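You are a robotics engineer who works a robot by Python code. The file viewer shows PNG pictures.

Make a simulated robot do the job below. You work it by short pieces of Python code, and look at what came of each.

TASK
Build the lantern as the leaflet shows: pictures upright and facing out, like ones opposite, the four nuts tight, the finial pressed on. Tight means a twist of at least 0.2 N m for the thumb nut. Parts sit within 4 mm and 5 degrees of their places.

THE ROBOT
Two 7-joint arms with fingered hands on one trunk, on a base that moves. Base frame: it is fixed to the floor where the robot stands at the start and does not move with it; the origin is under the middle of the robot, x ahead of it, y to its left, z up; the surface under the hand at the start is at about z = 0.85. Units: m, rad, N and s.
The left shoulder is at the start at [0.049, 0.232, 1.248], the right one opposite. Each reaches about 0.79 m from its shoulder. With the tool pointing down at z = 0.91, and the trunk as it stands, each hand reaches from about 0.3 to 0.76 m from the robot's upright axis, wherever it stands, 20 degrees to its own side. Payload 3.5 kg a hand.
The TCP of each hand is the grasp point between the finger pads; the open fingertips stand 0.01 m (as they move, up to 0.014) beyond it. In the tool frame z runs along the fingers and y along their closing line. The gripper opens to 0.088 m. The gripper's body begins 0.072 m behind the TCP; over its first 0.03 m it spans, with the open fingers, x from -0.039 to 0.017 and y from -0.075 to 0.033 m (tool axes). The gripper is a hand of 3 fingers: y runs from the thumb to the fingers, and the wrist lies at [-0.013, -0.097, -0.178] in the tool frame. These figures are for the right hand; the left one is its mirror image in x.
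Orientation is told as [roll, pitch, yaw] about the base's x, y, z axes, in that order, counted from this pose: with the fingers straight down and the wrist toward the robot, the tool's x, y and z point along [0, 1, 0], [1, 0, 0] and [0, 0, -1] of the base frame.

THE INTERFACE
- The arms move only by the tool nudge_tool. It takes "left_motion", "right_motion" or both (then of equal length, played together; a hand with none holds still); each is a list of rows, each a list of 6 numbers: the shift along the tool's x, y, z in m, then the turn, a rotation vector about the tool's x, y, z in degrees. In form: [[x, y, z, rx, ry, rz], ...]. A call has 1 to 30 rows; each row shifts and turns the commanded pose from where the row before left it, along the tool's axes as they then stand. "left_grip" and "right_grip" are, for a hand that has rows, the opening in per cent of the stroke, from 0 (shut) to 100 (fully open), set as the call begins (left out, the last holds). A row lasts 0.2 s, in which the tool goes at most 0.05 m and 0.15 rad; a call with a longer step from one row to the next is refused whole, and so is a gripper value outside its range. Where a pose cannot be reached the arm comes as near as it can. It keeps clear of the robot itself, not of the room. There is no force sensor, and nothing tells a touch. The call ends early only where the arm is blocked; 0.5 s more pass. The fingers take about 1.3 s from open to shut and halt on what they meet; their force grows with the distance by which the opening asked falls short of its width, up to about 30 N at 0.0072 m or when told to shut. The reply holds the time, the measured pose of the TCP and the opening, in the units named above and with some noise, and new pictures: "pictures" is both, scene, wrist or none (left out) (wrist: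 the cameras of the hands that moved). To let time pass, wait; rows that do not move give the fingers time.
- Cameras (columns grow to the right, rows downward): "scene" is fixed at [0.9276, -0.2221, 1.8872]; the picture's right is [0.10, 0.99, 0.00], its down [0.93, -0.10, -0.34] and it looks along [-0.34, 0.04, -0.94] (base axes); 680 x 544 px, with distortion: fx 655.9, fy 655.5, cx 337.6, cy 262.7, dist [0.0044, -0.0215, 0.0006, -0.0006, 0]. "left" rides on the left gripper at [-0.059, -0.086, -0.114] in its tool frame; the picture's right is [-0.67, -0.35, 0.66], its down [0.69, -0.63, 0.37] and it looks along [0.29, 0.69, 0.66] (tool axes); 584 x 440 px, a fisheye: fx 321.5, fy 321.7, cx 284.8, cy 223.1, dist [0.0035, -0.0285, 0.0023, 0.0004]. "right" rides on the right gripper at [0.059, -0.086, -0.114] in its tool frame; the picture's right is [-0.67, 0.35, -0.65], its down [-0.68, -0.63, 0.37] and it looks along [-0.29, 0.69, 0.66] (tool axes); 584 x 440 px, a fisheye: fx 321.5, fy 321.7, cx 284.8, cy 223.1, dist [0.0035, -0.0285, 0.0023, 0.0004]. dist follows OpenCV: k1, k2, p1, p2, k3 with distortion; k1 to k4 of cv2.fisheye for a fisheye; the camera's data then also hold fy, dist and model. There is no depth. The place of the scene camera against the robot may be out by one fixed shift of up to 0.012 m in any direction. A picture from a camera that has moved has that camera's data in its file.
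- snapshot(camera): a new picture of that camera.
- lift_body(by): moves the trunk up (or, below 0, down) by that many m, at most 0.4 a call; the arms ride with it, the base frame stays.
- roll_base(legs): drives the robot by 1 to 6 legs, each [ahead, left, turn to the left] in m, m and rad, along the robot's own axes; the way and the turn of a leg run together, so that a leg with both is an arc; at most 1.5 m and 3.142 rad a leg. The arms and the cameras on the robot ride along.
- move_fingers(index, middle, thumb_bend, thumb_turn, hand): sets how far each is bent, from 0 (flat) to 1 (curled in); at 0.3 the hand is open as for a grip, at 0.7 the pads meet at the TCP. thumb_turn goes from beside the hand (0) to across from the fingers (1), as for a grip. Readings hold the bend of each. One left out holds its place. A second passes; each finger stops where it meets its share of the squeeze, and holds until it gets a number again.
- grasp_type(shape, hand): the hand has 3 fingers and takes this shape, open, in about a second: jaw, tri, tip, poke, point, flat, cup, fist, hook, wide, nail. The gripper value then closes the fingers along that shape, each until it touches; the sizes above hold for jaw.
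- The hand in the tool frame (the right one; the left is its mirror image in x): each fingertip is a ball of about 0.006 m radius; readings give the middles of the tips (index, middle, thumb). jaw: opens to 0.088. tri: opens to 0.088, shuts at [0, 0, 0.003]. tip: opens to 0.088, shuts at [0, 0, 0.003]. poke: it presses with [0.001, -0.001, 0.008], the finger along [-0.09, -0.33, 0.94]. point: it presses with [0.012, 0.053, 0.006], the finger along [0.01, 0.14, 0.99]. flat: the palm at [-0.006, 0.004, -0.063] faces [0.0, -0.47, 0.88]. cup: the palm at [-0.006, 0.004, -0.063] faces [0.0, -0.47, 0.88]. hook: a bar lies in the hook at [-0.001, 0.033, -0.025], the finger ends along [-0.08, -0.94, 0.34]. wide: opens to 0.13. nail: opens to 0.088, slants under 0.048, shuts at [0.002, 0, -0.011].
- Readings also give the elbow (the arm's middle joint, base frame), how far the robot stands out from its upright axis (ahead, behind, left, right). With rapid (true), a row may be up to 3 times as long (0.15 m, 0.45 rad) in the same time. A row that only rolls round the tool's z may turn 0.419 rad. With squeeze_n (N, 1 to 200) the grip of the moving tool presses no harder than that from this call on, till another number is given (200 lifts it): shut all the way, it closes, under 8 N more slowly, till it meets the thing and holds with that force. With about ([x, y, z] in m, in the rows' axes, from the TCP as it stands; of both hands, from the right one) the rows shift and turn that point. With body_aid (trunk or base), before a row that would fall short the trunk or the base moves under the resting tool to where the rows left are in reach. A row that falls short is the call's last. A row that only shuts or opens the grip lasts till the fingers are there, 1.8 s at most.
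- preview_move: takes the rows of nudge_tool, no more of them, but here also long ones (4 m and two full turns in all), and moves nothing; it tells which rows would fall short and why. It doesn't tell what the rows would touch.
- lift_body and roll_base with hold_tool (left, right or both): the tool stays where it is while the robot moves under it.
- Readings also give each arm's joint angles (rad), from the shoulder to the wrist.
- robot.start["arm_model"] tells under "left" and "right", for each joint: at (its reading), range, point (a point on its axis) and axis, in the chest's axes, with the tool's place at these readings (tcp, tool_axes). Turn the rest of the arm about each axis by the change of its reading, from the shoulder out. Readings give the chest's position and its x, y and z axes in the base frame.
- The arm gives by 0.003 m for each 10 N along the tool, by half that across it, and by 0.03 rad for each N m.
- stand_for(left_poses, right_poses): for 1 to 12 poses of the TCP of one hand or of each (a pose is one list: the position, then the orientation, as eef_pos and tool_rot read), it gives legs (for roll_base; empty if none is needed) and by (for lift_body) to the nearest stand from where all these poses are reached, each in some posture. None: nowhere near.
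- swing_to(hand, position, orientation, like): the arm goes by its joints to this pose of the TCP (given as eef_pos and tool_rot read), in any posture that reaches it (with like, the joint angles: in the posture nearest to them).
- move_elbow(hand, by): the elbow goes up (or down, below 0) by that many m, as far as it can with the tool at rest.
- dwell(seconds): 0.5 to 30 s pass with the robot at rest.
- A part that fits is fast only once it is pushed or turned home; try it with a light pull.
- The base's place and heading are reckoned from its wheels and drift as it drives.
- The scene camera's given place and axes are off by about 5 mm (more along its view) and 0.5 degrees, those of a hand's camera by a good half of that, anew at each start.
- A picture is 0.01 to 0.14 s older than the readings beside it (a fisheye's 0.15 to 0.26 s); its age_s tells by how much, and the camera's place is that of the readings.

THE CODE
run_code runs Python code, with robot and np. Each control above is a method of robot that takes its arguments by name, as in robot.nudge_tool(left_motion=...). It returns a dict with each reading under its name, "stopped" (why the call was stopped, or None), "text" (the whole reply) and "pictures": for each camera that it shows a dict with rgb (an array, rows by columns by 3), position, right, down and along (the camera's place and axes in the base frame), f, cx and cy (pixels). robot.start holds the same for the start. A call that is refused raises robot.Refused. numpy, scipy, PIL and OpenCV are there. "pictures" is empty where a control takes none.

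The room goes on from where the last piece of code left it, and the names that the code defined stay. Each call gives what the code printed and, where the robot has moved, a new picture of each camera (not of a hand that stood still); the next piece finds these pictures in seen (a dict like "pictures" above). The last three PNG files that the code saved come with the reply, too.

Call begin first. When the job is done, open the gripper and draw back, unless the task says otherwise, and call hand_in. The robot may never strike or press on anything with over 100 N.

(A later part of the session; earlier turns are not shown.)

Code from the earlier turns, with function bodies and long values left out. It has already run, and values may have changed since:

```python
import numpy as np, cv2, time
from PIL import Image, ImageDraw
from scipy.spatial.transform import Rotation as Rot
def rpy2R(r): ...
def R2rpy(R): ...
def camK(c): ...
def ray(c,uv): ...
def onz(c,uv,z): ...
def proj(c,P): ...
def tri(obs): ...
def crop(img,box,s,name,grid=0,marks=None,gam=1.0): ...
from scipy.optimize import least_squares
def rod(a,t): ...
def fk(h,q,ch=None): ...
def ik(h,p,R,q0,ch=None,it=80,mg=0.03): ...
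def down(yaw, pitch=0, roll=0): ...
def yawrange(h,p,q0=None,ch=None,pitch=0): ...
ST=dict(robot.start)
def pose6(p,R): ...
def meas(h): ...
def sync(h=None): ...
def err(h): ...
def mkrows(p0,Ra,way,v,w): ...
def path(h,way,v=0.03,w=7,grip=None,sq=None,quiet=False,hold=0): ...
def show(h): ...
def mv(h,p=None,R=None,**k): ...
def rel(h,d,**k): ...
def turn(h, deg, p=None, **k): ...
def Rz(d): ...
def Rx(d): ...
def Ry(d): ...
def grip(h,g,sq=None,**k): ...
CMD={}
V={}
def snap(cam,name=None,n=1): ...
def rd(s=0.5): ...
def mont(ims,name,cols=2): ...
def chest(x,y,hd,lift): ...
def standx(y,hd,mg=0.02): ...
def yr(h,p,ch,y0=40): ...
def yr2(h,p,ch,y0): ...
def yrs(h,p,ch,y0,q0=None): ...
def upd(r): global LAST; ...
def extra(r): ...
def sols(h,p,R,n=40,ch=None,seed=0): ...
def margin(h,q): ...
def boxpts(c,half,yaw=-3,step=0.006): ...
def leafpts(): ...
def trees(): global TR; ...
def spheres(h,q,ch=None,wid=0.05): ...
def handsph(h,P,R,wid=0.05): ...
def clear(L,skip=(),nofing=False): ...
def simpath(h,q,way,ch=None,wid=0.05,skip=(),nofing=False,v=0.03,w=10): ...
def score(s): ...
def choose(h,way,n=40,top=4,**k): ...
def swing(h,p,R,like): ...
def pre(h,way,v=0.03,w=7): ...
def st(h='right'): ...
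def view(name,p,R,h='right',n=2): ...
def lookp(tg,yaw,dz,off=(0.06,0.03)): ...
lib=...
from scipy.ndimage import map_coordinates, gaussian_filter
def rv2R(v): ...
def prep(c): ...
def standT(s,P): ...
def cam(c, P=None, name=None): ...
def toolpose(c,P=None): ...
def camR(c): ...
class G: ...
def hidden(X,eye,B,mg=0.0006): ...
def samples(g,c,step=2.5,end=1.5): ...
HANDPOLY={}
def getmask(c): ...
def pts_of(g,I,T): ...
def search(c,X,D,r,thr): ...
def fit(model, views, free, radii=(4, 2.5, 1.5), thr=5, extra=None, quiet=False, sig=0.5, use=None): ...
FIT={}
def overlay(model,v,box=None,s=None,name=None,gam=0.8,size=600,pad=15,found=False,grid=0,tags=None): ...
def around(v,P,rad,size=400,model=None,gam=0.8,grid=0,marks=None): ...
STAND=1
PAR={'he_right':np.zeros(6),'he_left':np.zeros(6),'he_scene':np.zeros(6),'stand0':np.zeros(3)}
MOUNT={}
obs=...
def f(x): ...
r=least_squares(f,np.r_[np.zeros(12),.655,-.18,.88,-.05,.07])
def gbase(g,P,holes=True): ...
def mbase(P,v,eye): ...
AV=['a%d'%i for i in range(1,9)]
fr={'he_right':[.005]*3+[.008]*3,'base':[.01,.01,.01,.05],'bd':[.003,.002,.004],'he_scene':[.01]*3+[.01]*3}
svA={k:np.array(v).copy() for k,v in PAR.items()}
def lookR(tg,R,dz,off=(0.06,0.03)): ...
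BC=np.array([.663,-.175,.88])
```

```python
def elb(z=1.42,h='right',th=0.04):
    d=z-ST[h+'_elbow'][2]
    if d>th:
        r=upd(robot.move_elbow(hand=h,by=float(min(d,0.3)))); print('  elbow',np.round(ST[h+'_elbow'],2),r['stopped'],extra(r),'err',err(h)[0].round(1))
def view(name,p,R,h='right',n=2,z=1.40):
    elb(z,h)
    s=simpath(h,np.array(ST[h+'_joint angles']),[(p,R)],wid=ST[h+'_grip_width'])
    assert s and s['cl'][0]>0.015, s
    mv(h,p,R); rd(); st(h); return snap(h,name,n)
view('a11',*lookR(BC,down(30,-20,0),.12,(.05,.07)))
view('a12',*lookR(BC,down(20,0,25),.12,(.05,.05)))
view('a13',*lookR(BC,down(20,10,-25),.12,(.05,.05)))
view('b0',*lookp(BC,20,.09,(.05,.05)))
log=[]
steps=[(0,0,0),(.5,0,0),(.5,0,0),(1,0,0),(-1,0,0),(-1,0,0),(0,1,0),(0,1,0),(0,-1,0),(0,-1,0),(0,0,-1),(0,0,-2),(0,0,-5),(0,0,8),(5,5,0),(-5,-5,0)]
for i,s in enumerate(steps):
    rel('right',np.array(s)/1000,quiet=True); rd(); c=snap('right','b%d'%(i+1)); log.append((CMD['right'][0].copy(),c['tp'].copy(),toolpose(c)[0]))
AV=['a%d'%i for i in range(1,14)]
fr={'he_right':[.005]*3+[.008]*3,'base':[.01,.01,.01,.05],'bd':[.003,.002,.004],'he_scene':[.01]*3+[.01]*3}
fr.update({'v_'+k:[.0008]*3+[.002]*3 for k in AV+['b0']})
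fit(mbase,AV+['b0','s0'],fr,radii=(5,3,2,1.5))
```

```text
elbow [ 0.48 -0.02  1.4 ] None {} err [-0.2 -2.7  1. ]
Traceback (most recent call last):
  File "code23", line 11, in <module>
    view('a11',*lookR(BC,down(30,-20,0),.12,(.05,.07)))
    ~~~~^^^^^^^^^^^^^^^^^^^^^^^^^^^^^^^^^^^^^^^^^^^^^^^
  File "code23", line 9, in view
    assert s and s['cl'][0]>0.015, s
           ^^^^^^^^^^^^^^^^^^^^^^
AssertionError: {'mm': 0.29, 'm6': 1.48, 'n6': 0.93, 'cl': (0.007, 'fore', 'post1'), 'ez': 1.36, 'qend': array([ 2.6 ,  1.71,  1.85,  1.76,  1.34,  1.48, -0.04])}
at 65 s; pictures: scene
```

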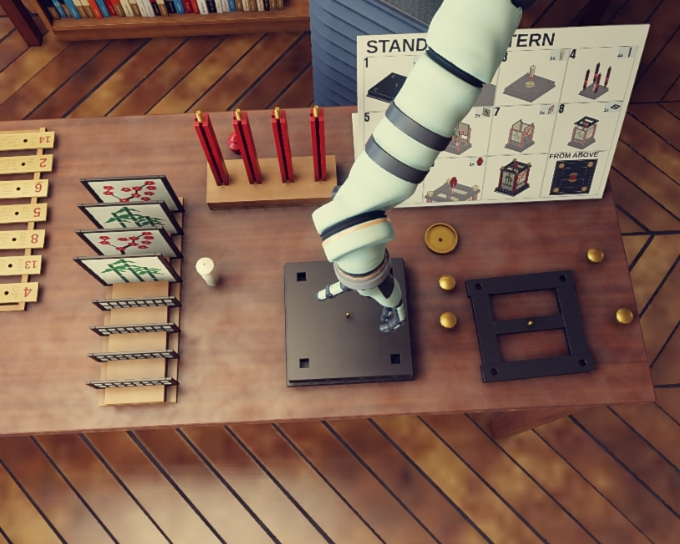

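```python
view('a11',*lookR(BC,down(65,-22,0),.10,(.05,.04)))
view('a12',*lookR(BC,down(30,0,22),.12,(.05,.05)))
view('a13',*lookR(BC,down(20,15,-22),.12,(.05,.05)))
view('b0',*lookp(BC,20,.09,(.05,.05)))
log=[]
steps=[(0,0,0),(.5,0,0),(.5,0,0),(1,0,0),(-1,0,0),(-1,0,0),(0,1,0),(0,1,0),(0,-1,0),(0,-1,0),(0,0,-1),(0,0,-2),(0,0,-5),(0,0,8),(5,5,0),(-5,-5,0)]
for i,s in enumerate(steps):
    rel('right',np.array(s)/1000,quiet=True); rd(); c=snap('right','b%d'%(i+1)); log.append((CMD['right'][0].copy(),c['tp'].copy(),toolpose(c)[0]))
AV=['a%d'%i for i in range(1,14)]
fr={'he_right':[.005]*3+[.008]*3,'base':[.01,.01,.01,.05],'bd':[.003,.002,.004],'he_scene':[.01]*3+[.01]*3}
fr.update({'v_'+k:[.0008]*3+[.002]*3 for k in AV+['b0']})
fit(mbase,AV+['b0','s0'],fr,radii=(5,3,2,1.5))
```

```text
r at [ 0.6771 -0.2633  0.9594] [  0.1 -21.9  64.9] err [0.3 0.4 1.7] [-0.1  0.1 -0. ] w 0.0877 t 67.7
   q [2.49 2.14 2.57 0.84 0.22 1.55 0.45] elbow [ 0.43 -0.28  1.25] clear (0.045, 'fore', 'pan1')
  elbow [ 0.43 -0.28  1.25] None {'right hand out of reach, approached as far as the arm can': 'row 1'} err [-0.  -0.   1.6]
r at [ 0.6654 -0.279   0.975 ] [21.9  0.1 29.7] err [0.  0.1 2.5] [-0.1  0.  -0.3] w 0.0877 t 71.0
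   q [2.46 1.87 2.27 1.06 0.54 1.32 1.14] elbow [ 0.45 -0.24  1.31] clear (0.083, 'upper', 'leaf')
  elbow [ 0.45 -0.24  1.31] None {'right hand out of reach, approached as far as the arm can': 'row 1'} err [-0.2 -0.   2.5]
r at [ 0.6485 -0.1782  1.0207] [-22.3  15.3  19.8] err [-1.2  3.1  2.2] [-0.4  0.2 -0.2] w 0.0877 t 73.8
   q [2.49 1.09 2.33 1.94 1.84 0.21 0.58] elbow [ 0.45 -0.05  1.44] clear (0.1, 'upper', 'leaf')
r at [ 0.6356 -0.2402  0.9699] [-0.2  0.5 19.8] err [ 2.5 -1.1 -0.1] [-0.3  0.4 -0.2] w 0.0877 t 75.6
   q [2.62 1.49 2.05 1.79 1.5  0.76 0.53] elbow [ 0.45 -0.17  1.4 ] clear (0.085, 'cam', 'post4')
he_right [-0.9 -1.1 -8.2  2.4 -2.8 -2.2] +- [0.9 0.5 1.5 2.  1.2 2. ]
base [ 662.7 -175.5  885.6  -39.5] +- [0.3 0.3 1.  2.9]
bd [70.3  7.1 95.4] +- [0.4 0.  0.6]
he_scene [  5.3   2.1  -0.7  -3.7  -2.2 -14.5] +- [6.1 5.9 6.  5.6 5.8 3.4]
v_a1 [ 0.2  0.9  0.2  1.  -0.5  1.3] 
v_a2 [-0.  -0.4  0.1 -0.8 -0.   0.1] 
v_a3 [-0.8 -0.4  0.  -0.2  0.6 -0.8] 
v_a4 [ 0.3  0.4 -0.1  0.7 -0.8 -0.2] 
v_a5 [ 0.1  0.2 -0.8 -0.7  0.2 -0.1] 
v_a6 [ 0.1 -0.6  0.4 -0.7  0.3  0.6] 
v_a7 [ 0.7 -0.3  1.  -0.9 -1.9 -0.1] 
v_a8 [-0.   0.3 -0.2 -0.1 -0.6 -0.3] 
v_a9 [-0.9  0.4  0.2 -0.2  0.9  1.1] 
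v_a10 [ 0.3 -0.4  0.6 -0.8 -1.2  1.2] 
v_a11 [-0.2 -0.   0.7  1.8 -1.1 -0.3] 
v_a12 [-0.8 -0.7 -0.5  0.4  1.7 -0.2] 
v_a13 [ 0.6 -0.3 -0.2 -0.1 -1.9 -0.7] 
v_b0 [ 0.4  1.  -1.5  0.1  0.4 -0.2] 
{'a1': (172, 0.19), 'a2': (204, 0.27), 'a3': (199, 0.19), 'a4': (181, 0.26), 'a5': (200, 0.22), 'a6': (196, 0.22), 'a7': (211, 0.27), 'a8': (225, 0.22), 'a9': (235, 0.29), 'a10': (249, 0.26), 'a11': (184, 0.28), 'a12': (203, 0.23), 'a13': (202, 0.18), 'b0': (212, 0.23), 's0': (170, 0.14)}
at 92 s; pictures: scene, right
```

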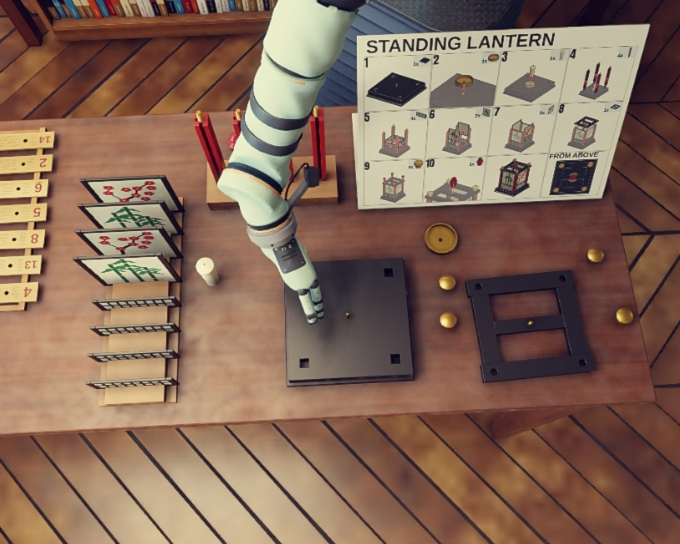

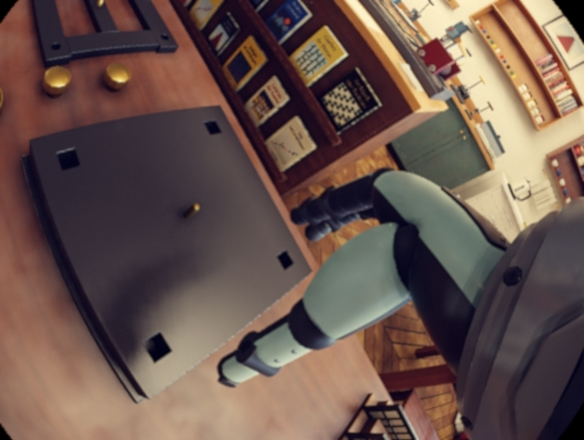

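```python
def seenpose(v):
    c=cam(v); d=PAR['he_'+c['cam']]; R=c['Rc']@rv2R(d[3:6]).T; p=c['position']-R@d[:3]; M=MOUNT[c['cam']]; Rt=R@M[1].T
    return p-Rt@M[0],Rt
ref=log[0][0]
for i in range(len(log)):
    v='b%d'%(i+1); fit(mbase,[v],{'v_'+v:[.002]*3+[.002]*3},radii=(3,1.5),quiet=True)
    print(v,'cmd',((log[i][0]-ref)*1000).round(1),'read',((log[i][1]-ref)*1000).round(1),'pic',((log[i][2]-ref)*1000).round(1),'seen',((seenpose(v)[0]-ref)*1000).round(1))
c=cam('b0'); p,R=seenpose('b0'); tips=p+V['b0']['tips']@R.T
mont([overlay(mbase,'b0',size=650),crop(c,(200,170,380,400),3,None,marks=proj(c,tips),gam=0.7)],'a.png')
```

```text
b1 cmd [0. 0. 0.] read [ 2.4 -1.3  0. ] pic [-0.1 -1.1  1. ] seen [ 0.5 -0.1 -0.8]
b2 cmd [0.5 0.  0. ] read [ 2.4 -1.3  0. ] pic [-0.1 -1.1  1. ] seen [ 0.5 -0.  -0.7]
b3 cmd [1. 0. 0.] read [ 0.7 -1.7  0.2] pic [-0.1 -1.6  1.4] seen [ 0.4 -0.5 -0.2]
b4 cmd [2. 0. 0.] read [ 0.8 -1.2  0.6] pic [1.3 0.1 0.2] seen [0.6 0.  0.1]
b5 cmd [1. 0. 0.] read [ 0.8 -1.7  0. ] pic [ 1.4 -0.6 -1.2] seen [ 0.6 -0.5 -0.6]
b6 cmd [-0.  0.  0.] read [-0.6 -0.5  0.3] pic [-1.8  1.1  0.5] seen [-0.9 -0.1  0.2]
b7 cmd [-0.  1.  0.] read [-0.9  0.2 -0.1] pic [-0.3  0.6 -0.8] seen [-0.9  1.1  0.3]
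b8 cmd [-0.  2.  0.] read [-0.8  0.7  0.3] pic [-0.1  1.1 -0.2] seen [-0.8  1.6  0.6]
b9 cmd [-0.  1.  0.] read [0.1 1.3 0.8] pic [-1.1  1.1  0. ] seen [-0.7  0.9  0.8]
b10 cmd [-0.  0.  0.] read [-1.7 -0.1  0.6] pic [ 0.1 -1.   1.5] seen [-1.  -0.7  0.3]
b11 cmd [-0.  0. -1.] read [-1.2 -0.3 -0.1] pic [ 0.2 -0.6  1. ] seen [-0.8 -0.1 -0.4]
b12 cmd [-0.  0. -3.] read [-0.1 -0.5 -2.2] pic [-0.2 -0.3 -2.2] seen [-0.8  0.  -2.5]
b13 cmd [-0.  0. -8.] read [-0.7 -0.4 -7.1] pic [-0.8 -0.6 -6.6] seen [-0.9 -0.  -7.9]
b14 cmd [-0.  0.  0.] read [-1.  -0.3  0.6] pic [-0.8 -0.7  0.5] seen [-0.5  0.2  0. ]
b15 cmd [5. 5. 0.] read [ 4.4  4.  -0.4] pic [ 5.4  5.  -0.4] seen [4.4 5.2 0. ]
b16 cmd [-0.  0.  0.] read [-0.2 -0.5  0.4] pic [-0.7 -0.   0.5] seen [-0.1 -0.  -0.6]
at 92 s; pictures: a.png
```

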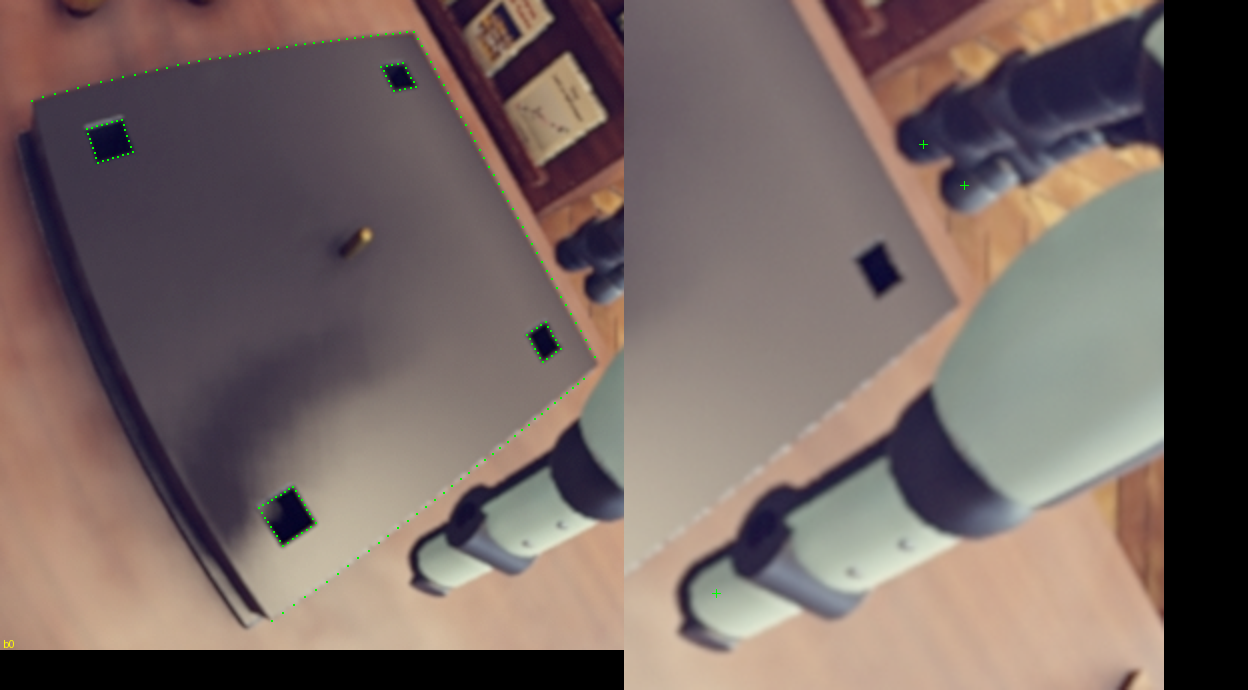

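```python
mv('right',(.62,-.1,1.08),down(90)); st()
mv('right',(.56,0.08,1.05),down(160)); st()
view('lf1',(.52,0.10,1.0),down(180),n=4)
view('lf2',(.52,0.25,1.0),down(180),n=4)
def rectify(v,o,ex,ey,W,H,ppm):
    c=cam(v); u,w=np.meshgrid(np.arange(W)/ppm,np.arange(H)/ppm); X=np.array(o)+u.reshape(-1,1)*ex+w.reshape(-1,1)*ey
    uv=proj(c,X).reshape(H,W,2).astype(np.float32); return cv2.remap(c['rgb'],uv[...,0],uv[...,1],cv2.INTER_CUBIC)
ex=np.array([.04,1,0]);ex/=np.linalg.norm(ex); ey=np.array([.151,-.006,-.267]);ey/=np.linalg.norm(ey)
Image.fromarray(rectify('lf1',np.array([.318,-.13,1.125])+ey*.03,ex,ey,950,1000,3600)).save('a.png')
Image.fromarray(rectify('lf2',np.array([.318,-.13,1.125])+ey*.03+ex*.17,ex,ey,950,1000,3600)).save('b.png')
```

```text
r at [ 0.6198 -0.0998  1.08  ] [-0.1  0.4 90.1] err [-0.2  0.2  0. ] [-0.4 -0.1  0.1] w 0.0877 t 94.3
   q [2.67 1.22 2.21 1.66 0.44 1.35 0.35] elbow [ 0.43 -0.11  1.45] clear (0.103, 'upper', 'leaf')
r at [0.5602 0.0795 1.0494] [  0.3   0.1 159.7] err [ 0.2 -0.5 -0.6] [-0.3  0.1 -0.3] w 0.0877 t 97.4
   q [ 2.18  0.57  2.56  1.61  0.25  1.87 -0.57] elbow [0.42 0.11 1.4 ] clear (0.092, 'upper', 'leaf')
r at [0.5197 0.1004 0.9981] [  0.3  -0.3 179.6] err [-0.3  0.4 -1.9] [-0.3  0.3 -0.4] w 0.0877 t 98.5
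   q [ 2.03  0.31  2.57  1.67  0.36  1.85 -0.88] elbow [0.39 0.17 1.35] clear (0.069, 'fing', 'leaf')
  elbow [0.39 0.17 1.35] None {'right hand out of reach, approached as far as the arm can': 'row 1'} err [-0.1  0.9 -1.6]
r at [0.521  0.2517 0.9982] [  0.2   0.1 180. ] err [ 1.   1.7 -1.8] [-0.2 -0.1  0. ] w 0.0877 t 101.5
   q [ 1.9   0.08  2.46  1.23  0.45  2.24 -0.71] elbow [0.35 0.21 1.29] clear (0.064, 'fing', 'leaf')
at 102 s; pictures: scene, right, a.png, b.png
```

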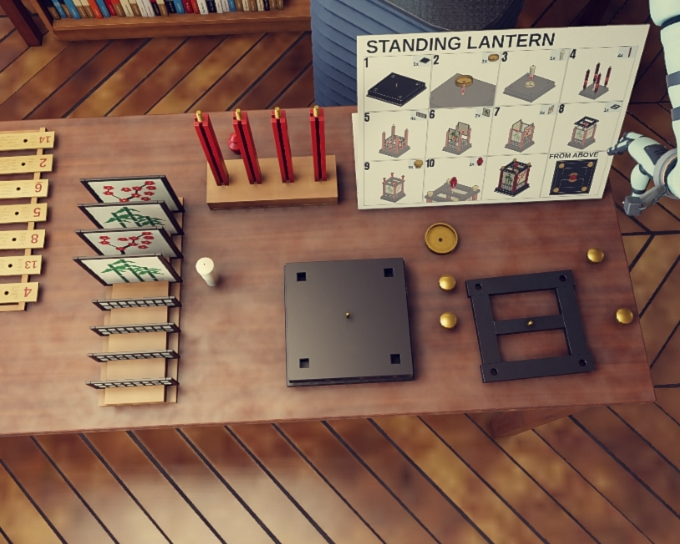

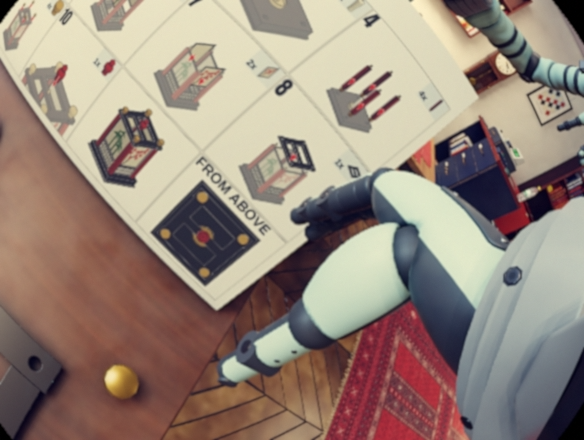

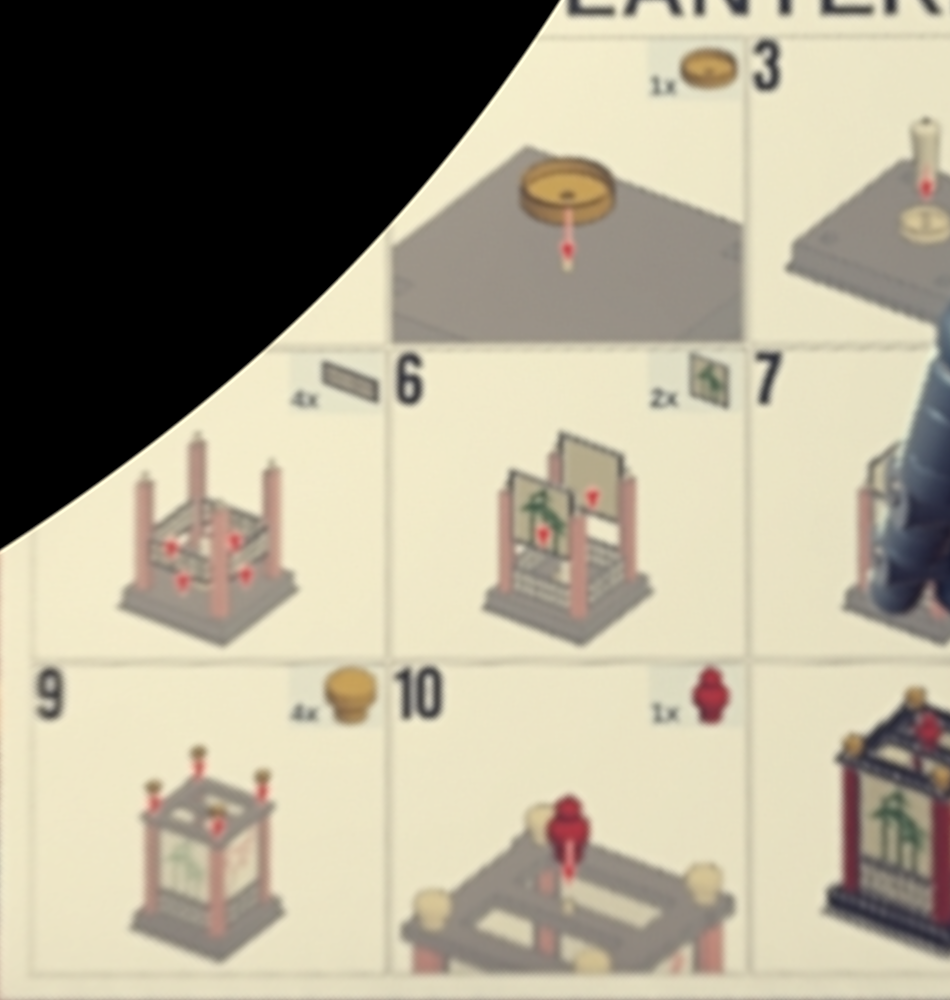

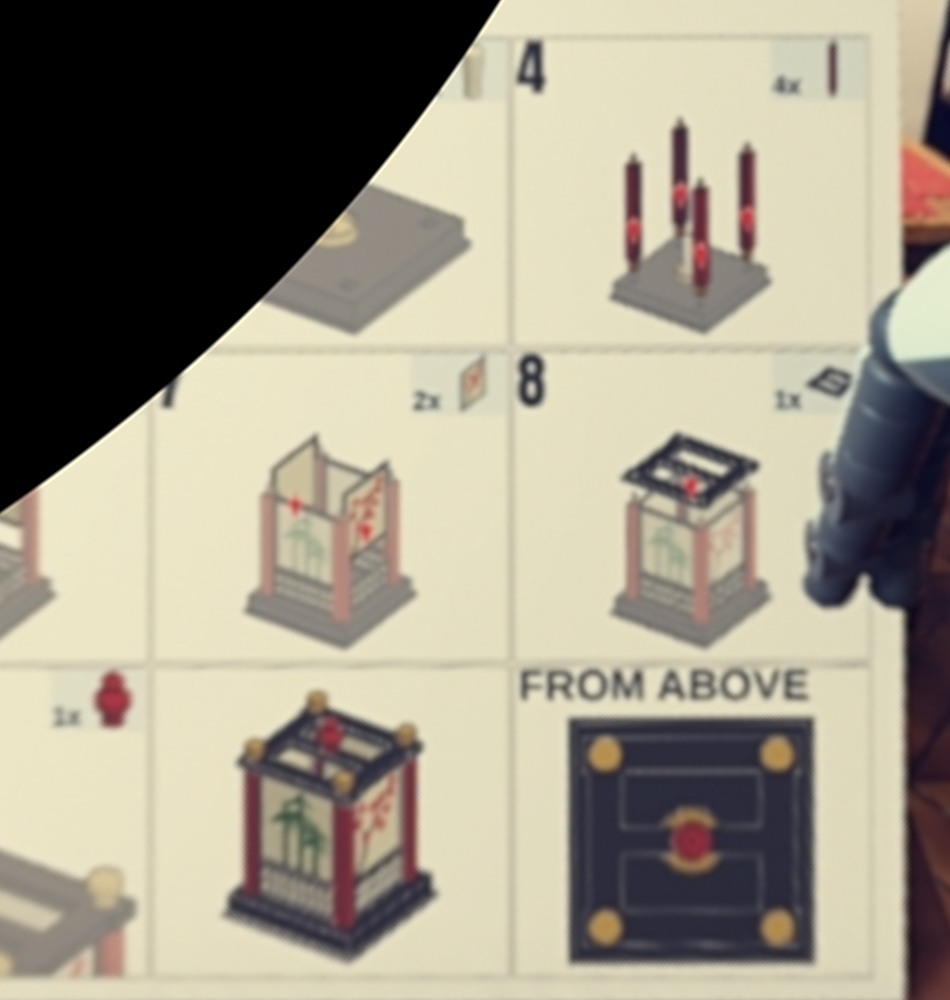

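```python
mv('right',(.56,.16,1.02),down(150))
view('c1',(.66,.13,.97),down(110),n=3)
view('c2',(.66,.03,.95),down(80),n=3)
view('c3',(.62,-.06,.93),down(80),n=3)
view('c4',(.57,-.03,.94),down(130),n=3)
mont([V['c%d'%i] for i in range(1,5)],'a.png')
```

```text
r at [0.559  0.1615 1.019 ] [  0.1  -0.1 149.8] err [-1.   1.5 -1. ] [-0.   0.1 -0.2] w 0.0877 t 104.2
  elbow [0.41 0.16 1.35] None {'right hand out of reach, approached as far as the arm can': 'row 1'} err [-0.5  1.6 -1.2]
r at [0.6586 0.1283 0.9708] [  0.3   0.1 109.8] err [-1.4 -1.7  0.8] [-0.2  0.2 -0.2] w 0.0877 t 106.9
   q [ 1.62  0.37  2.17  1.34  1.13  2.22 -0.08] elbow [0.45 0.14 1.23] clear (0.047, 'upper', 'leaf')
  elbow [0.47 0.11 1.3 ] None {'right hand out of reach, approached as far as the arm can': 'row 1'} err [-0.6 -1.8  0.8]
r at [0.6596 0.029  0.9492] [ 0.3  0.1 79.8] err [-0.4 -1.  -0.8] [-0.1  0.4 -0.2] w 0.0877 t 110.0
   q [1.66 0.52 2.31 1.63 1.35 1.93 0.12] elbow [0.47 0.12 1.25] clear (0.059, 'upper', 'leaf')
  elbow [0.49 0.06 1.32] None {'right hand out of reach, approached as far as the arm can': 'row 1'} err [ 1.   0.8 -0.5]
r at [ 0.6204 -0.0597  0.9312] [ 0.2  0.  79.9] err [0.4 0.3 1.2] [ 0.   0.2 -0.1] w 0.0877 t 112.9
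   q [ 1.64  0.76  2.41  1.73  1.22  1.9  -0.17] elbow [0.5  0.06 1.27] clear (0.063, 'upper', 'leaf')
  elbow [0.51 0.01 1.32] None {'right hand out of reach, approached as far as the arm can': 'row 1'} err [0.7 1.8 2.5]
r at [ 0.569  -0.032   0.9403] [  0.1   0.2 130.2] err [-1.  -2.   0.3] [-0.2 -0.   0.2] w 0.0877 t 116.5
   q [ 1.71  0.65  2.42  1.67  0.71  1.98 -0.75] elbow [0.49 0.08 1.28] clear (0.065, 'upper', 'leaf')
at 117 s; pictures: scene, right, a.png
```

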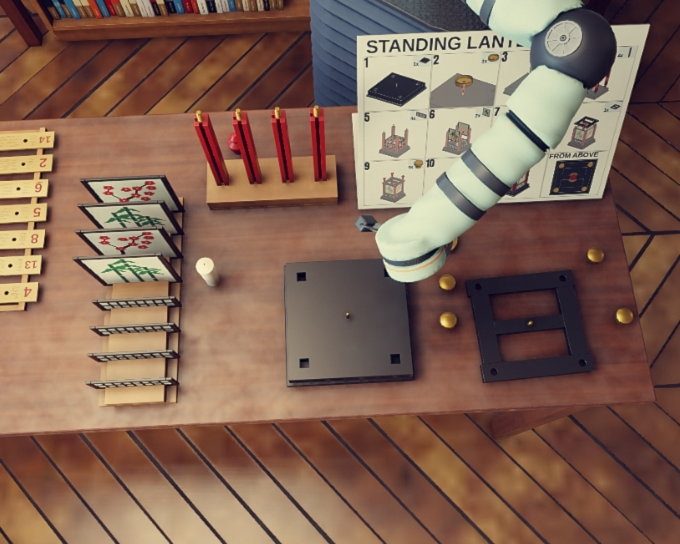

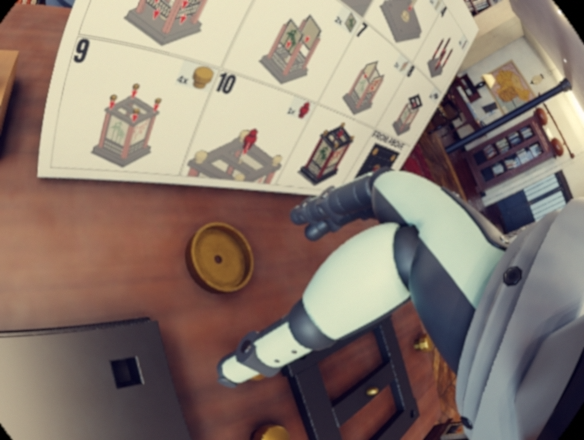

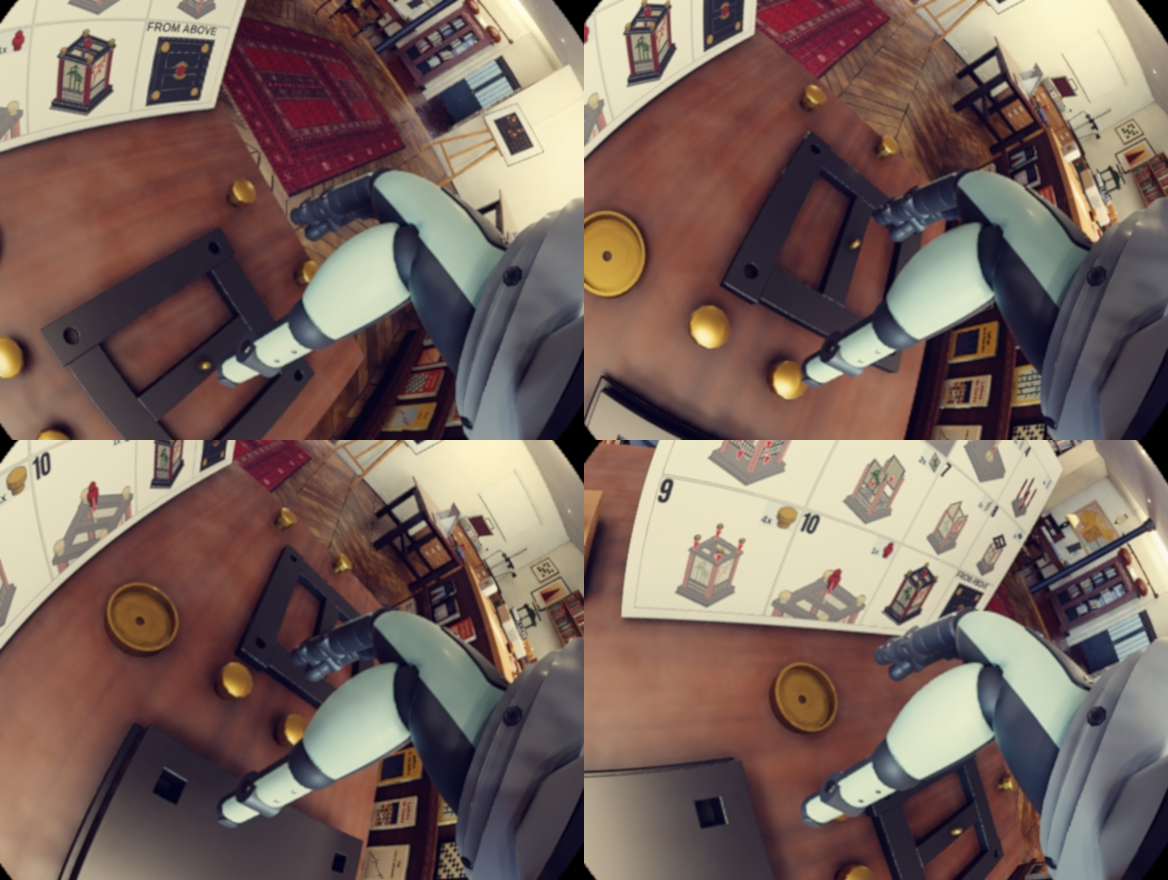

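```python
def T(obs): return tri([(cam(v),uv) for v,uv in obs])
D0=T([('c2',(23,255.5)),('c3',(139,181)),('c4',(218,259)),('s0',(440.5,239.5))]); print(D0)
print(T([('c2',(125,326)),('c3',(235,240)),('s0',(447,282.5))]), T([('c1',(242,190)),('c2',(229,94)),('s0',(595,255))]))
ims=[around(v,D0[0],.036,330) for v in('c2','c3','c4','a7')]
ims+=[around(v,(.628,0,.865),.025,330) for v in('c2','c3','a4','a5')]
ims+=[around(v,(.603,.25,.865),.025,330) for v in('c1','c2','c3','lf2')]
ims+=[around(v,(.6627,-.1755,.893),.018,330) for v in('a4','a11','a10','a13')]
mont(ims,'a.png',4)
```

```text
(array([ 0.5347, -0.0045,  0.8535]), array([0.001 , 0.0002, 0.0006, 0.0015]))
(array([ 0.6157, -0.0075,  0.8685]), array([0.001 , 0.0001, 0.001 ])) (array([0.5892, 0.2465, 0.8652]), array([0.0019, 0.0012, 0.0008]))
at 117 s; pictures: a.png
```

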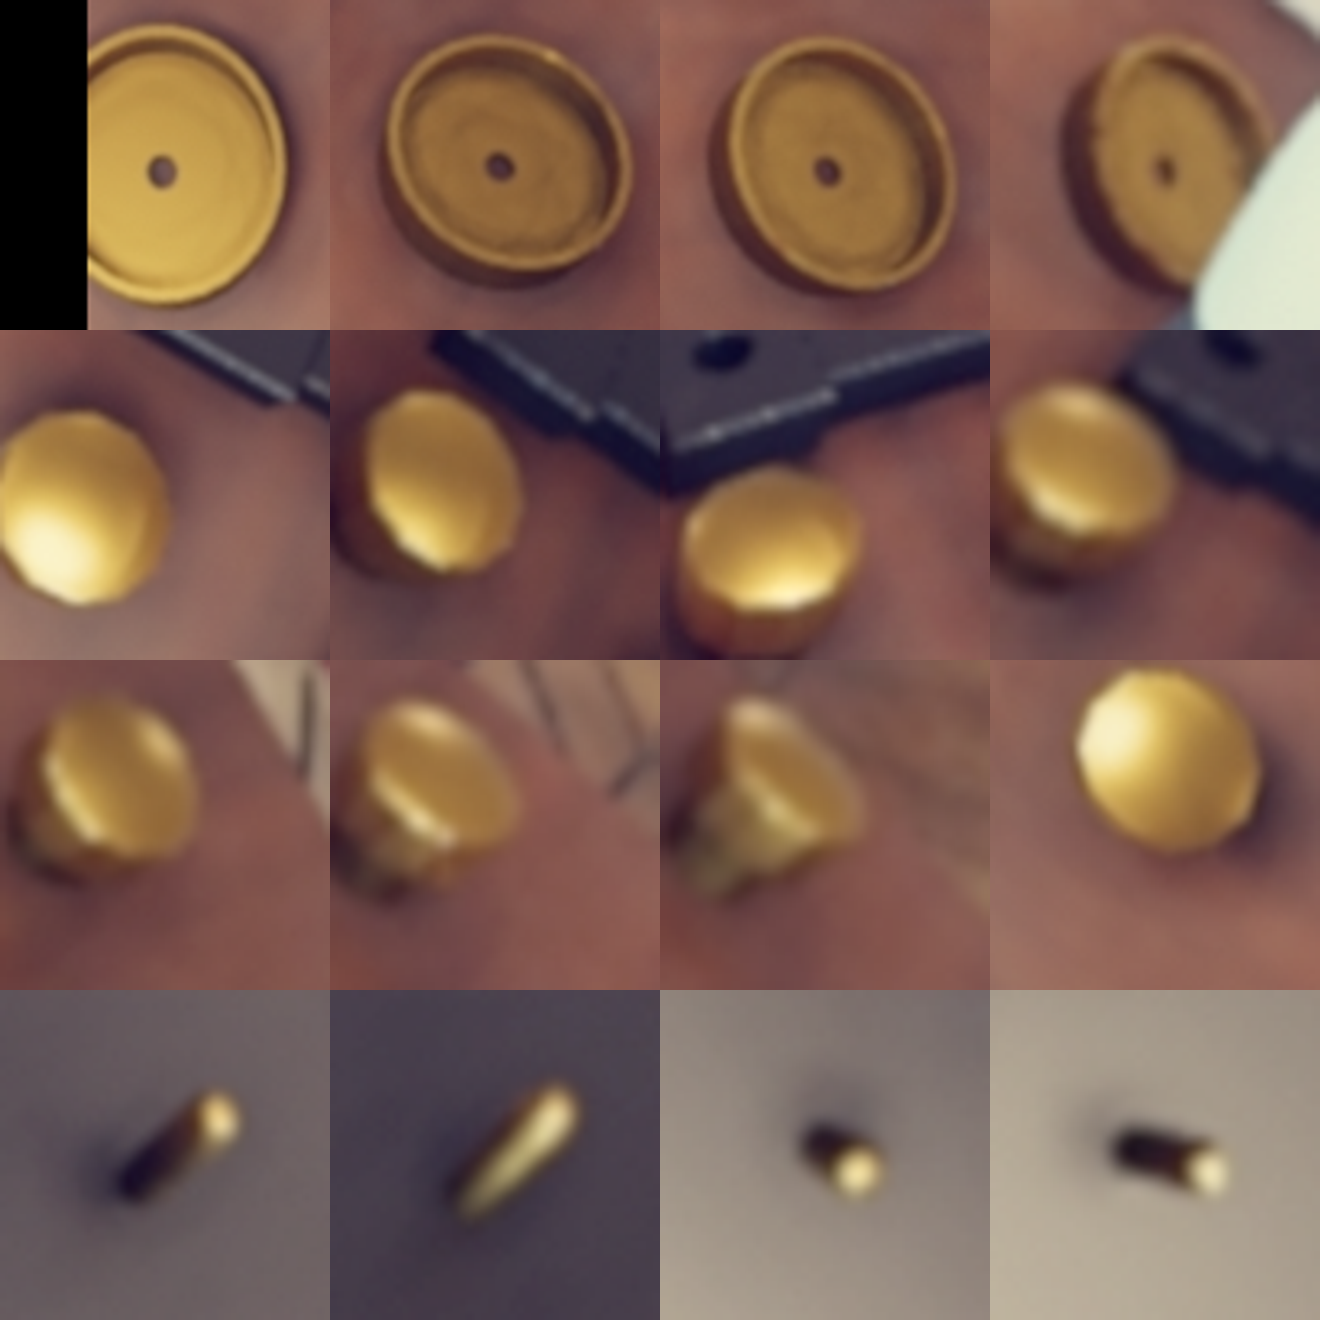

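```python
def gdish(g,P,p,R,eye):
    ro,h,rh,ri,zf=P['dd']; g.at(p,R)
    g.circ((0,0,h),ro,'dish',side=1); g.circ((0,0,0),ro,'dishb',n=(0,0,-1),side=1,mode='sil'); g.circ((0,0,zf),rh,'dhole',N=10); g.circ((0,0,h),ri,'dishi')
    return g
def mdish(P,v,eye): return gdish(gbase(G(),P),P,P['dish'],np.eye(3),eye)
PAR['dish']=np.array([.5347,-.0045,.851]); PAR['dd']=np.array([.028,.012,.0032,.0255,.002])
vs=['c2','c3','c4','a1','a5','a6','a8','a10']
for v in('c2','c3','c4'): fit(mbase,[v],{'v_'+v:[.0008]*3+[.002]*3},quiet=True)
fr={'dish':.003,'dd':[.002,.002,.001,.002,.001]}; fr.update({'v_'+k:[.0008]*3+[.002]*3 for k in vs})
fit(mdish,vs,fr,radii=(2,1.5,1))
def gpin(g,P,eye):
    b=P['base']; g.at(b[:3],np.eye(3)); r,h,dx,dy=P['pin']; g.cyl((dx,dy),r,0.001,h-.001,eye,'pin'); g.circ((dx,dy,h),r,'pint',side=1,mode='sil',N=10); return g
def mpin(P,v,eye): return gpin(G(),P,eye)
PAR['pin']=np.array([.0025,.017,0,0]); fit(mpin,['a2','a3','a4','a5','a11','a12','b0','a7'],{'pin':[.001,.003,.001,.001]},radii=(3,1.5))
mont([around(v,PAR['dish']+[0,0,.005],.036,330,mdish) for v in('c2','c3','c4','a10')]+[around(v,(.6627,-.1755,.893),.018,330,mpin) for v in('a4','a11','a10','a13')],'a.png',4)
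```

```text
dish [533.7  -4.3 850.9] +- [0.1 0.2 0.3]
dd [27.4 11.   3.2 24.6  2.3] +- [0.1 0.2 0.1 0.1 0.2]
v_c2 [-0.6  1.1 -0.1  1.3  0.9  0.5] 
v_c3 [-0.9 -0.3 -0.1 -0.1  0.8  1. ] 
v_c4 [-1.1  0.9 -0.7  0.3  1.2  1.3] 
v_a1 [0.3 0.7 0.7 1.9 0.3 1.1] 
v_a5 [ 0.1  0.1 -0.8 -0.5  0.3 -0.4] 
v_a6 [ 0.2 -0.7  0.4 -0.2  0.5  0.3] 
v_a8 [-0.2  0.6 -0.4 -1.4 -1.   0.3] 
v_a10 [ 0.2 -0.2  0.4 -1.5 -1.8  1. ] 
{'c2': (53, 0.18), 'c3': (154, 0.19), 'c4': (133, 0.16), 'a1': (232, 0.19), 'a5': (268, 0.22), 'a6': (259, 0.21), 'a8': (291, 0.21), 'a10': (297, 0.23)}
pin [ 2.  17.1  0.2  0.2] +- [0.1 0.2 0.1 0.1]
{'a2': (11, 0.45), 'a3': (11, 0.61), 'a4': (15, 0.79), 'a5': (11, 0.91), 'a11': (17, 0.4), 'a12': (13, 0.49), 'b0': (13, 0.73), 'a7': (9, 0.64)}
at 117 s; pictures: a.png
```

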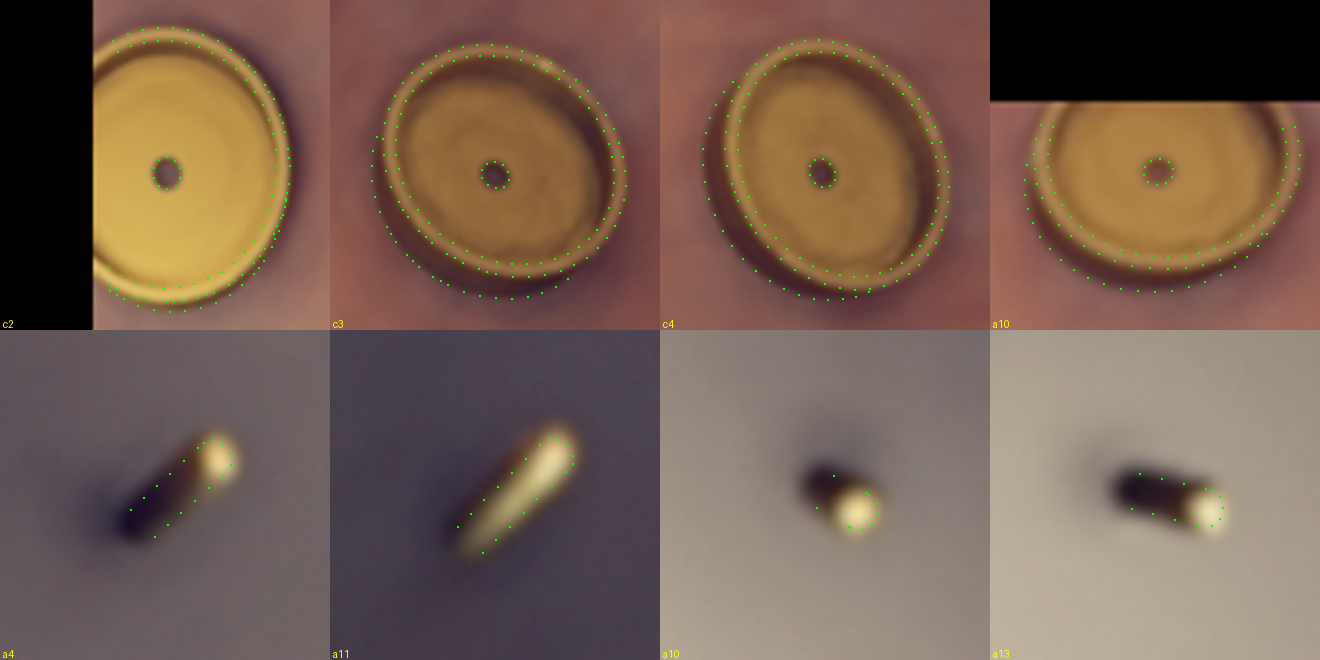

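```python
mv('right',(.545,-.0043,.93),down(95)); st()
ims=[]
for g in (80,65,50,35,25,10,0):
    grip('right',g,quiet=True); rd(); print(g,ST['right_grip_width'],ST['right_bend'],ST['right_fingertips'])
    c=snap('right','g%d'%g); p,R=seenpose('g%d'%g); ims.append(crop(c,(180,150,440,400),1.3,None,marks=proj(cam('g%d'%g),p+c['tips']@R.T),gam=.7,grid=50))
mont(ims,'a.png',4)
grip('right',85)
```

```text
r at [ 0.5457 -0.0042  0.9293] [ 0.1  0.3 95.2] err [ 0.7  0.1 -0.7] [-0.4  0.1  0.2] w 0.0877 t 118.4
   q [ 1.69  0.5   2.4   1.98  1.14  2.04 -0.5 ] elbow [0.47 0.12 1.26] clear (0.061, 'upper', 'leaf')
80 0.0707 [0.38, 0.38, 0.38, 0.98] [[0.0049, 0.041, 0.0034], [-0.0098, 0.0414, 0.0031], [0.0002, -0.0418, 0.0028]]
65 0.0583 [0.44, 0.44, 0.44, 0.99] [[0.0048, 0.0353, 0.003], [-0.0088, 0.0352, 0.0027], [-0.0008, -0.0348, 0.0025]]
50 0.0434 [0.5, 0.5, 0.51, 1.0] [[0.0055, 0.0277, 0.003], [-0.0095, 0.0274, 0.0032], [0.0001, -0.029, 0.0029]]
35 0.0304 [0.57, 0.56, 0.56, 1.0] [[0.0048, 0.0214, 0.0034], [-0.0098, 0.021, 0.0033], [0.0, -0.0217, 0.003]]
25 0.0193 [0.6, 0.6, 0.61, 1.0] [[0.0046, 0.0174, 0.0045], [-0.0092, 0.0177, 0.0029], [-0.0006, -0.017, 0.0027]]
10 0.0071 [0.66, 0.66, 0.67, 1.0] [[0.0051, 0.011, 0.0034], [-0.0081, 0.0098, 0.0026], [-0.0008, -0.0113, 0.0031]]
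0 0.0002 [0.72, 0.72, 0.7, 1.0] [[0.0053, -0.0013, 0.0009], [-0.0109, 0.0011, 0.0017], [-0.0026, 0.0044, -0.0006]]
r at [ 0.5445 -0.0043  0.9296] [ 0.2  0.2 94.8] err [-0.5 -0.  -0.4] [-0.2  0.2 -0.2] w 0.0763 t 130.5
at 130 s; pictures: scene, right, a.png
```

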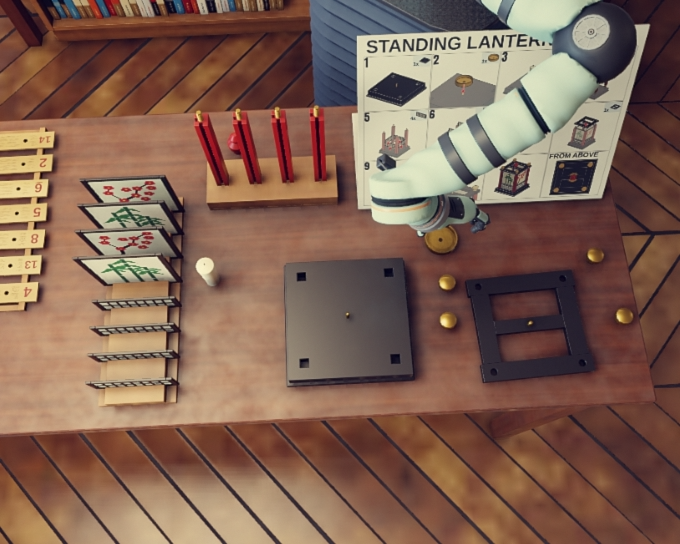

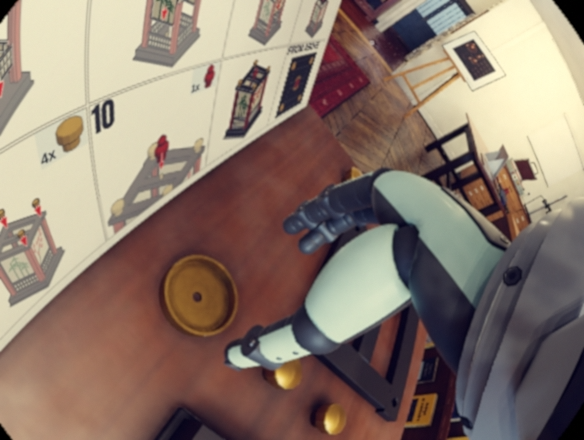

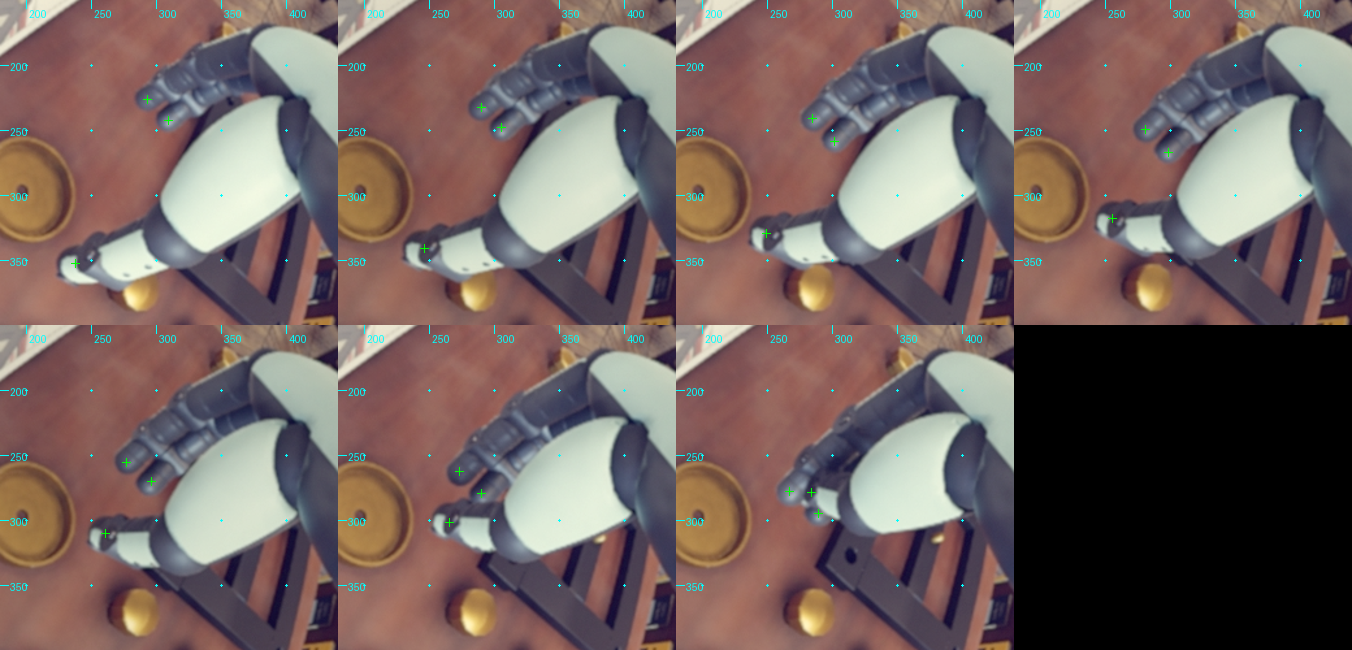

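```python
R=down(95); pd=PAR['dish'].copy(); pg=np.r_[pd[:2],0.8615]+R@np.array([0.0015,0,0])
mv('right',pg+[0,0,.025],R); mv('right',pg,v=0.008); rd(); show('right'); st()
c=snap('right','d1',2); c['polys']=[[(216,340),(290,310),(310,270),(280,230),(380,160),(584,190),(584,440),(230,440)]]
fit(mdish,['d1'],{'v_d1':[.001]*3+[.002]*3},radii=(3,1.5)); p,Rr=seenpose('d1'); print(p,Rr.T@(pd-p))
around('d1',pd,.06,600,mdish).save('a.png')
```

```text
r at [ 0.5324 -0.0056  0.8855] [ 0.2  0.2 94.8] err [ 0.1 -1.2 -1. ] [-0.2  0.2 -0.2] w 0.0763 t 131.3
r at [ 0.534  -0.0034  0.8608] [ 0.3  0.2 94.8] err [ 1.7  1.  -0.7] [-0.3  0.3 -0.2] w 0.0763 t 132.4
r at [ 0.5339 -0.0037  0.8609] [ 0.2  0.2 94.8] err [ 1.6  0.7 -0.6] [-0.2  0.2 -0.2] w 0.0763 t 132.9
   q [ 1.43  0.33  2.41  1.92  1.3   2.24 -0.57] elbow [0.44 0.14 1.17] clear (0.012, 'upper', 'leaf')
v_d1 [-0.   0.2 -0.5 -0.3  0.1  0.1] 
{'d1': (21, 0.46)}
[ 0.5337 -0.003   0.8609] [ 0.     -0.0012  0.01  ]
at 133 s; pictures: scene, right, a.png
```

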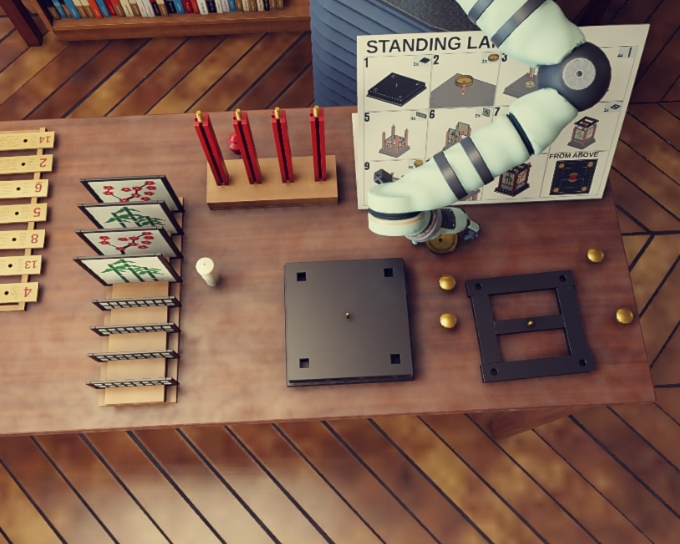

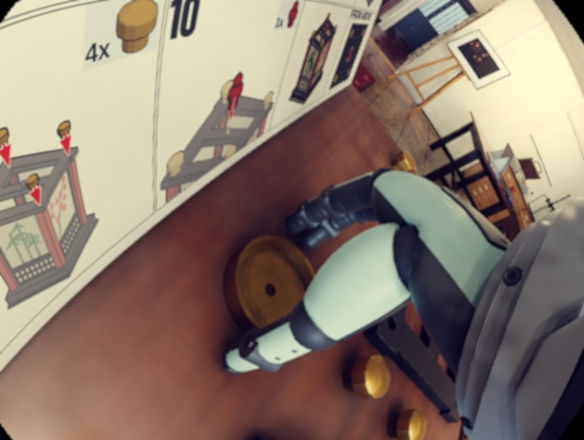

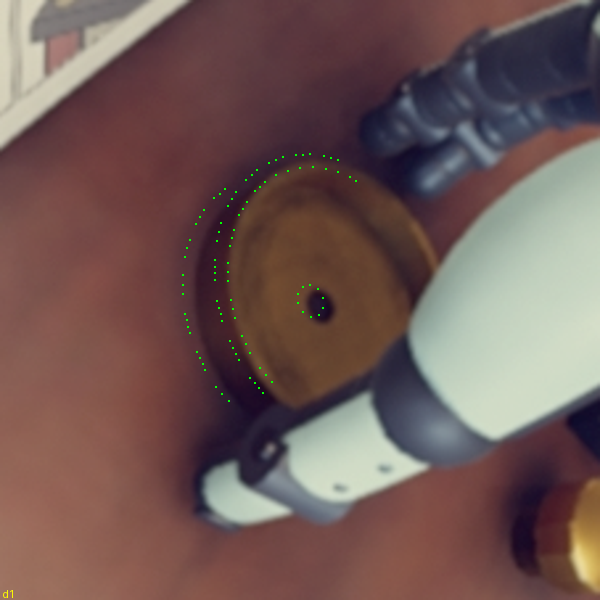

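```python
grip('right',0,sq=10); rd(); print(ST['right_fingertips'],ST['right_grip_width']); snap('right','d2',2)
rel('right',(0,0,.03),v=0.008); rd()
r=upd(robot.lift_body(by=0.06)); print(r['stopped'],extra(r)); CMD['right']=(CMD['right'][0]+[0,0,.06],CMD['right'][1]); sync('left'); show('right'); st()
elb(); snap('right','d3',3); print(ST['right_fingertips'],ST['right_grip_width'])
mont([crop(V[v],(200,200,350,370),4,None,gam=.6,grid=20) for v in('d2','d3')],'a.png')
```

```text
r at [ 0.5339 -0.0037  0.8609] [ 0.2  0.2 94.8] err [ 1.6  0.7 -0.6] [-0.2  0.2 -0.2] w 0.0548 t 134.6
[[0.005, 0.0238, 0.0036], [-0.0091, 0.0257, 0.0031], [0.0, -0.0357, 0.0034]] 0.0495
r at [ 0.5323 -0.0049  0.8914] [ 0.1  0.2 94.8] err [ 0.  -0.5 -0.1] [-0.2  0.1 -0.2] w 0.0461 t 136.5
None {}
r at [ 0.5326 -0.0047  0.9511] [ 0.3 -0.1 94.8] err [ 0.3 -0.3 -0.4] [ 0.1  0.3 -0.2] w 0.0461 t 138.3
   q [ 1.44  0.31  2.35  1.95  1.23  2.3  -0.57] elbow [0.43 0.13 1.24] clear (0.08, 'upper', 'leaf')
  elbow [0.47 0.1  1.32] None {'right hand out of reach, approached as far as the arm can': 'row 1'} err [-0.2 -1.2 -1.6]
[[0.005, 0.0238, 0.0036], [-0.0093, 0.0251, 0.0025], [-0.0004, -0.0358, 0.0034]] 0.0473
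at 139 s; pictures: scene, right, left, a.png
```

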